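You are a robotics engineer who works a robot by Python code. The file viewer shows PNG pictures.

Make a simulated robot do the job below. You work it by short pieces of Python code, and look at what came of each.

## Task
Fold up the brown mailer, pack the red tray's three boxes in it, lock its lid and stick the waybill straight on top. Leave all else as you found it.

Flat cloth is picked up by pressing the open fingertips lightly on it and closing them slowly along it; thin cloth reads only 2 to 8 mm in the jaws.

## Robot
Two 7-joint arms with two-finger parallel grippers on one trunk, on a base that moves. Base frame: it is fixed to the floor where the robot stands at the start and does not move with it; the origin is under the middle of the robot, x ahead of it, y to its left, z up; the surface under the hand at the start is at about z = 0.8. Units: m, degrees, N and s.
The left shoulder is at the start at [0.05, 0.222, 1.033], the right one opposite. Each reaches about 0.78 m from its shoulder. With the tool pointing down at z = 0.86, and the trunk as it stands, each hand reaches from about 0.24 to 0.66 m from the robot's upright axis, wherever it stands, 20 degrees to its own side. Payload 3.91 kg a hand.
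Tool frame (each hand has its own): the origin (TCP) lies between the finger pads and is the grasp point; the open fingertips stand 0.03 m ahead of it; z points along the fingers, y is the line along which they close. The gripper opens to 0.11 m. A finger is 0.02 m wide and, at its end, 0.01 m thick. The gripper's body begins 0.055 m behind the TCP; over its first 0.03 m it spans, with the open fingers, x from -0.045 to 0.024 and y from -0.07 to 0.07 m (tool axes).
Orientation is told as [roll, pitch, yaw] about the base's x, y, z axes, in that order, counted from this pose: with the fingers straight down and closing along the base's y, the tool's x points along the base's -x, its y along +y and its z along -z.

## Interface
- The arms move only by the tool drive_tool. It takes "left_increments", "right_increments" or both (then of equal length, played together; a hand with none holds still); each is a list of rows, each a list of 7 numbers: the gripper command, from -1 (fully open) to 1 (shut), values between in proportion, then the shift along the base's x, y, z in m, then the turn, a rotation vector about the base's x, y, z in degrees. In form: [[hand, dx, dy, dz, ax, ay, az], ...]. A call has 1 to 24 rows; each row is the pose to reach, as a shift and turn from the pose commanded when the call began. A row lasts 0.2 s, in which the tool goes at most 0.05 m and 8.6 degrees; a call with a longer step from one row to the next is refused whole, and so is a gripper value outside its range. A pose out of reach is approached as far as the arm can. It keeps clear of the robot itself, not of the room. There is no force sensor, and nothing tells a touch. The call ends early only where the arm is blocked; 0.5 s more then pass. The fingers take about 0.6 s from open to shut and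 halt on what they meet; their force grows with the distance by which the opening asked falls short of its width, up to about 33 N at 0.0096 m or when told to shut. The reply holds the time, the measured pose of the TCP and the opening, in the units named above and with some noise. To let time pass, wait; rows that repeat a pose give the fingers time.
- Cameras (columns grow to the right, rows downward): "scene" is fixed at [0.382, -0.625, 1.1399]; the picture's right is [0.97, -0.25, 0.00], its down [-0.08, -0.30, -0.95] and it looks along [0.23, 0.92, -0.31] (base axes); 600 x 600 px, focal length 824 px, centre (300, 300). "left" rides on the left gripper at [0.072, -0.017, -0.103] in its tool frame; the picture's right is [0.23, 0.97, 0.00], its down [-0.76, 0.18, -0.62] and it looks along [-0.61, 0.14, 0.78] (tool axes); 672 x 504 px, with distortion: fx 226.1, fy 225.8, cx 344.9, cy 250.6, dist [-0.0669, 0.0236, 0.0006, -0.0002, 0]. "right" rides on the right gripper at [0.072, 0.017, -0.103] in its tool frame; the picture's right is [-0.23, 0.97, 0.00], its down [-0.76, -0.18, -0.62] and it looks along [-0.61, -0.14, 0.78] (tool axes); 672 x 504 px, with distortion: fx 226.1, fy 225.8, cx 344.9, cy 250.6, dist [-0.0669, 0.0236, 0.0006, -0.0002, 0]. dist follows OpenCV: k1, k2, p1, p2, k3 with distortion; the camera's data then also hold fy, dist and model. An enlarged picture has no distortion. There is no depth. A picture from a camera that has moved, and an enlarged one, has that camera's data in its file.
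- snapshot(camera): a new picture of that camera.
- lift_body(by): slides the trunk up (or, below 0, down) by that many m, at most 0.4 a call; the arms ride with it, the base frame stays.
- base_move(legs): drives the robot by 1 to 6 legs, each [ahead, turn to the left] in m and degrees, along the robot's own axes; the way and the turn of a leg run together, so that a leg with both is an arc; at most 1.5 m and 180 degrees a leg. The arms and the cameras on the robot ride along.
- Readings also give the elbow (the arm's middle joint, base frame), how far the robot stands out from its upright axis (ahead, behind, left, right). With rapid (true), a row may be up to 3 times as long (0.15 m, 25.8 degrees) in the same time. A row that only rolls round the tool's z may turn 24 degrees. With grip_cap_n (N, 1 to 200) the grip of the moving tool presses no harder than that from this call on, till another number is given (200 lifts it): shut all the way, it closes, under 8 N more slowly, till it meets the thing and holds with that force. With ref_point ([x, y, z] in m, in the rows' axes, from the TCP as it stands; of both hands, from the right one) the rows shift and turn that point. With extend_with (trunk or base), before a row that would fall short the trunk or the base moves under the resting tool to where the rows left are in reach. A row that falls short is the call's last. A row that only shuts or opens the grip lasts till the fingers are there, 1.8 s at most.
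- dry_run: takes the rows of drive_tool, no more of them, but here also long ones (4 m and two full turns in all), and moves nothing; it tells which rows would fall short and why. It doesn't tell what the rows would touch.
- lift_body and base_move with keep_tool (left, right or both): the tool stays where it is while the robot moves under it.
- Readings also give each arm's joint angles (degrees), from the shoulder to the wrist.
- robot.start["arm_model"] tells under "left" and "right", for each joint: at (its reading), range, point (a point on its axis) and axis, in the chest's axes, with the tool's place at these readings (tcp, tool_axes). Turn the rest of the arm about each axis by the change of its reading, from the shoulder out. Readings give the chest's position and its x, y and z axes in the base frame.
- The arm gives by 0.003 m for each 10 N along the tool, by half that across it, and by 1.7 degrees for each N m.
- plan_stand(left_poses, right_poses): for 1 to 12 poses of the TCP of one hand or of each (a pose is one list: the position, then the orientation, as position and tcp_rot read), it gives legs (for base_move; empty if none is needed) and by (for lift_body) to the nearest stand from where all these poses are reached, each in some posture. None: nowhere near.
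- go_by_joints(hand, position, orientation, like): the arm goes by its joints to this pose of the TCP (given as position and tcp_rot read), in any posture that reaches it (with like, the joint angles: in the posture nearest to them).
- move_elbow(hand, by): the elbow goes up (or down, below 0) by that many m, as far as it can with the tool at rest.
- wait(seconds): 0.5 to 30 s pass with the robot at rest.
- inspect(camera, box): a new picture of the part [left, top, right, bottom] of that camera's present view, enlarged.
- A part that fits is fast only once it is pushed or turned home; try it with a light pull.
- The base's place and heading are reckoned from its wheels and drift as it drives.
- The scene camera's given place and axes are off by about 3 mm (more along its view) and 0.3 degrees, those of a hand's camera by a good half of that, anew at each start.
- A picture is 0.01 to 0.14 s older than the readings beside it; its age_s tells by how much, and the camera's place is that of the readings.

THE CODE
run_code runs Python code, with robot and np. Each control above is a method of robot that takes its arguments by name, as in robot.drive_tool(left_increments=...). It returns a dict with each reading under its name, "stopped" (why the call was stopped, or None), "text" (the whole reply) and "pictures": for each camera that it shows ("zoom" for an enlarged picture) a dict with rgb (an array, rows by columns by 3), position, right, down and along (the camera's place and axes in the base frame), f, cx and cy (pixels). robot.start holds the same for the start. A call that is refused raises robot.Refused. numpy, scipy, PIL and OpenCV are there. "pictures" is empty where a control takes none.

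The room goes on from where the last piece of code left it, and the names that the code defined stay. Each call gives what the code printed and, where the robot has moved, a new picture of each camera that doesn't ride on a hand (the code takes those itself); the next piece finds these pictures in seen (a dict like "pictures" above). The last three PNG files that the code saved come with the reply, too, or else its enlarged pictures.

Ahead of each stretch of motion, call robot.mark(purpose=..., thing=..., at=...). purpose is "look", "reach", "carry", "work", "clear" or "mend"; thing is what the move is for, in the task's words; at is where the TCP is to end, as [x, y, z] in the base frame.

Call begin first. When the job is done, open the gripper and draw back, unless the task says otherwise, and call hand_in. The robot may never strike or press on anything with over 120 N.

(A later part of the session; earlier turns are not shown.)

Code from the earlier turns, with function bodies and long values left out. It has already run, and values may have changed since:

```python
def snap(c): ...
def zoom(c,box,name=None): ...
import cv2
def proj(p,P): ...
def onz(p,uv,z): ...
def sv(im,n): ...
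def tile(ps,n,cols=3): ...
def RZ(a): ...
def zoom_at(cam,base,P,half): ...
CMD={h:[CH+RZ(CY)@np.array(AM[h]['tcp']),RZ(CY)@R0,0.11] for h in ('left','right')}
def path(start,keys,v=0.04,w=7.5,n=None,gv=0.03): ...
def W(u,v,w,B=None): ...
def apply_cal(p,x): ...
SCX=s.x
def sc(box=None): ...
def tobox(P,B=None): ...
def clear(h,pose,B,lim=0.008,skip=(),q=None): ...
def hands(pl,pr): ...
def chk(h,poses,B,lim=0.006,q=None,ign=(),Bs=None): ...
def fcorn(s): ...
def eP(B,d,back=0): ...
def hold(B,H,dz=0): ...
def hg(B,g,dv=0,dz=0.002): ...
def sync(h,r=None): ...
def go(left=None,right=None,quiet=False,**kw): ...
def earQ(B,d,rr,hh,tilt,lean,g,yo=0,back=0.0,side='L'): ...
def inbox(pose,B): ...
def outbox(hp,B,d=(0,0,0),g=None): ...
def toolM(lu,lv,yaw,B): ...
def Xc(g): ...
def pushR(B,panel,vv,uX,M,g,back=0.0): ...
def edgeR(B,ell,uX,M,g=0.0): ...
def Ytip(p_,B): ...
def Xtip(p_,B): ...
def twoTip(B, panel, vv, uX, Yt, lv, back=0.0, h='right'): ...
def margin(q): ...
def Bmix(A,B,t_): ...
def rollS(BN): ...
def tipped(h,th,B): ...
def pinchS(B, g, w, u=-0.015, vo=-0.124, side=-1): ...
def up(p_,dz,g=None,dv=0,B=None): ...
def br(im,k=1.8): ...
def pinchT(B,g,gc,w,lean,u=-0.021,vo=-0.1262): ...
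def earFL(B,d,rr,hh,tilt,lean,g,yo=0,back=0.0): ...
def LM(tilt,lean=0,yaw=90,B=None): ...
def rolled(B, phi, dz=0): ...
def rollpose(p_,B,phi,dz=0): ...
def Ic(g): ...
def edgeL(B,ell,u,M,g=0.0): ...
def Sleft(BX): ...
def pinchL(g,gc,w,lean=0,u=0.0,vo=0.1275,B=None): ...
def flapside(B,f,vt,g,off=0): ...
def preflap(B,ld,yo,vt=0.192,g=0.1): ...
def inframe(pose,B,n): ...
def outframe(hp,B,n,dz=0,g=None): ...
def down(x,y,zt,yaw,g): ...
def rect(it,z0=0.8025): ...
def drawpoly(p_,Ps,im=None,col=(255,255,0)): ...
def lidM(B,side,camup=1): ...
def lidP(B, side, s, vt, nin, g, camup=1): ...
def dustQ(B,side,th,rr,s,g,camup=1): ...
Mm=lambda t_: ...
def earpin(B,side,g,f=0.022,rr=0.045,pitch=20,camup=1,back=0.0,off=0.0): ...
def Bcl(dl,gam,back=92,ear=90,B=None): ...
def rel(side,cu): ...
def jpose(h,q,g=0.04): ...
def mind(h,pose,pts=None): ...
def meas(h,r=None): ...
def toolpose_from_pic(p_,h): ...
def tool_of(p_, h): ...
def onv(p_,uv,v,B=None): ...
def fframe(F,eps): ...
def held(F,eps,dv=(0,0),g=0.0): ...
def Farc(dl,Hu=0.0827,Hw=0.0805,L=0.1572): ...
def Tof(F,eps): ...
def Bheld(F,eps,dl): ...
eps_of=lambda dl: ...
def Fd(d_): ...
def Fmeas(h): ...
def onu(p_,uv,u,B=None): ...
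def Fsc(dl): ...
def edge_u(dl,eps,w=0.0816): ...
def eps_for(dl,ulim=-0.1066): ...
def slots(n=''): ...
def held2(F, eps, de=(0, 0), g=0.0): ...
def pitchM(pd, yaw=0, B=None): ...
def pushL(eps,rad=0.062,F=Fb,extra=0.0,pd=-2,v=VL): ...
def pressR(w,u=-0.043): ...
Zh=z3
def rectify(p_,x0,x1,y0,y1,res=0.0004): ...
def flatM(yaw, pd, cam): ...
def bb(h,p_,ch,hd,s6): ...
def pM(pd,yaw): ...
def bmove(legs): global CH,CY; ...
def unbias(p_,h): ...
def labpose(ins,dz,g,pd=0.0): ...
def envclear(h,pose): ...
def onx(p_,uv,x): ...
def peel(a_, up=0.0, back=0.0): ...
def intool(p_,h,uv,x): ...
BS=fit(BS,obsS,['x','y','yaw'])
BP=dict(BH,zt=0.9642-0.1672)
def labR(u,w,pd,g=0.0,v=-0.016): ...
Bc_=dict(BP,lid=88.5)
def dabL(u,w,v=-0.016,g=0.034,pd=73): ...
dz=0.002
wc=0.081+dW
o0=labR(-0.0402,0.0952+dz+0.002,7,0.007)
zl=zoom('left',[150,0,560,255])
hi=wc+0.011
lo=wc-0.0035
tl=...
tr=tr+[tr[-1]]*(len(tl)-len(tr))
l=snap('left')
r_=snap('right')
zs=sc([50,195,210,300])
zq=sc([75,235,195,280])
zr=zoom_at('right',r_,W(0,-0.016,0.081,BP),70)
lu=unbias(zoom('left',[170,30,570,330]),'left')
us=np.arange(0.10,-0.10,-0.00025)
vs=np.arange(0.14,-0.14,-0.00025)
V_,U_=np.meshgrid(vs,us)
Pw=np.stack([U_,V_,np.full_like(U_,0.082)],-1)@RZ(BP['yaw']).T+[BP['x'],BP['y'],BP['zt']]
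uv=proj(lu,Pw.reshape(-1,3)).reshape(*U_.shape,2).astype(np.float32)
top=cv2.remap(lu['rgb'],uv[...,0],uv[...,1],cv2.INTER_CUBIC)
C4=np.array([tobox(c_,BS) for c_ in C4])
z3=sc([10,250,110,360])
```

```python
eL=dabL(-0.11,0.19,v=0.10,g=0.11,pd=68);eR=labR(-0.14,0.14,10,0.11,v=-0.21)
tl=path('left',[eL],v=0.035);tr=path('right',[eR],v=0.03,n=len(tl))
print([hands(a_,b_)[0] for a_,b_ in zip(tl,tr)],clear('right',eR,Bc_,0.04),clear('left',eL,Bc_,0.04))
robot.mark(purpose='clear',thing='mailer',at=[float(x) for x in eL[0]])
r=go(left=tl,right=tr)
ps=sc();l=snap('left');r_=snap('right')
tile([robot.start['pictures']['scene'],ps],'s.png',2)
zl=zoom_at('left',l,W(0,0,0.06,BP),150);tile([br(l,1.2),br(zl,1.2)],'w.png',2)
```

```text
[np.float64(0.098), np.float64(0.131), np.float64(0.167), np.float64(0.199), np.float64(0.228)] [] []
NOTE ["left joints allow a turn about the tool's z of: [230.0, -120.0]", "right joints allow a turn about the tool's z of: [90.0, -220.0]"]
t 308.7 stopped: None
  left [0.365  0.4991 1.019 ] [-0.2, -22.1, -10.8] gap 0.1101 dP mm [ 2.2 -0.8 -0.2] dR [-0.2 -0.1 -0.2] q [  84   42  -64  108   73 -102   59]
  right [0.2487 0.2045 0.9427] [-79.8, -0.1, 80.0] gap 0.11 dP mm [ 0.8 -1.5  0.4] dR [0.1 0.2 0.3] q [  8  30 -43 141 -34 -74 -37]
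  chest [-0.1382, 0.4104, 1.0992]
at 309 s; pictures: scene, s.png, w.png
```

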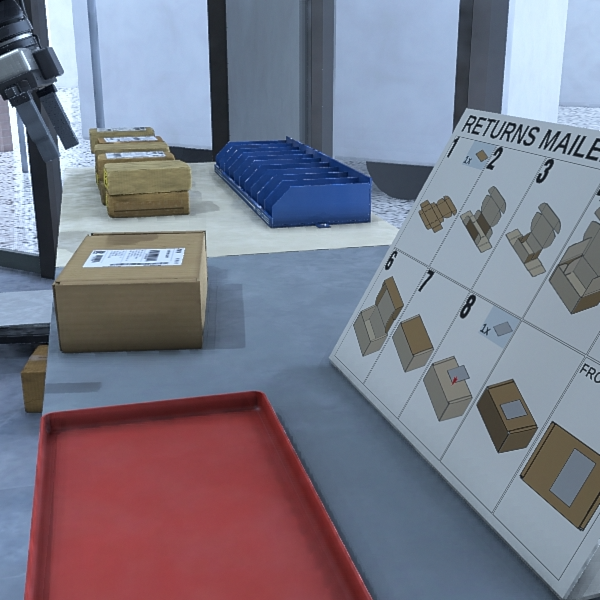

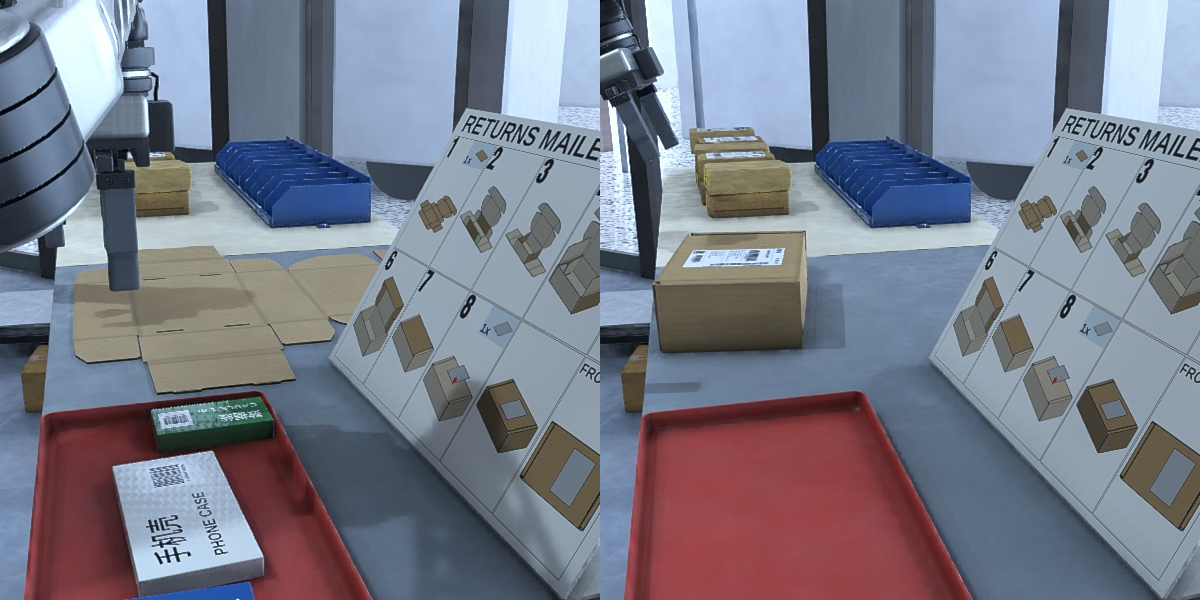

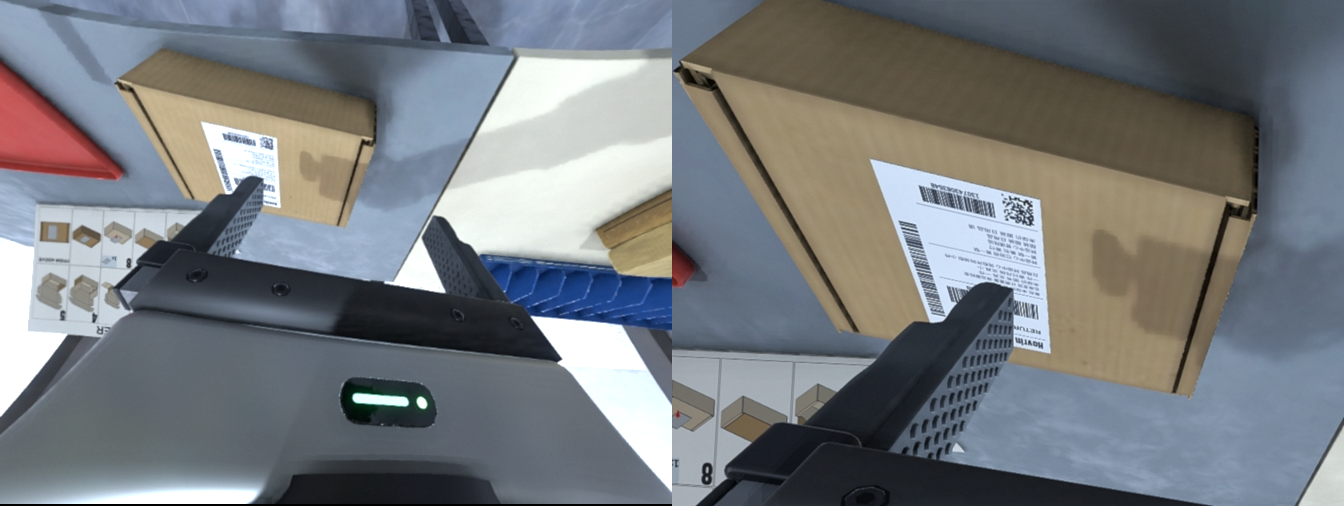

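Request:
hand_in()

```text
Handed in.
```

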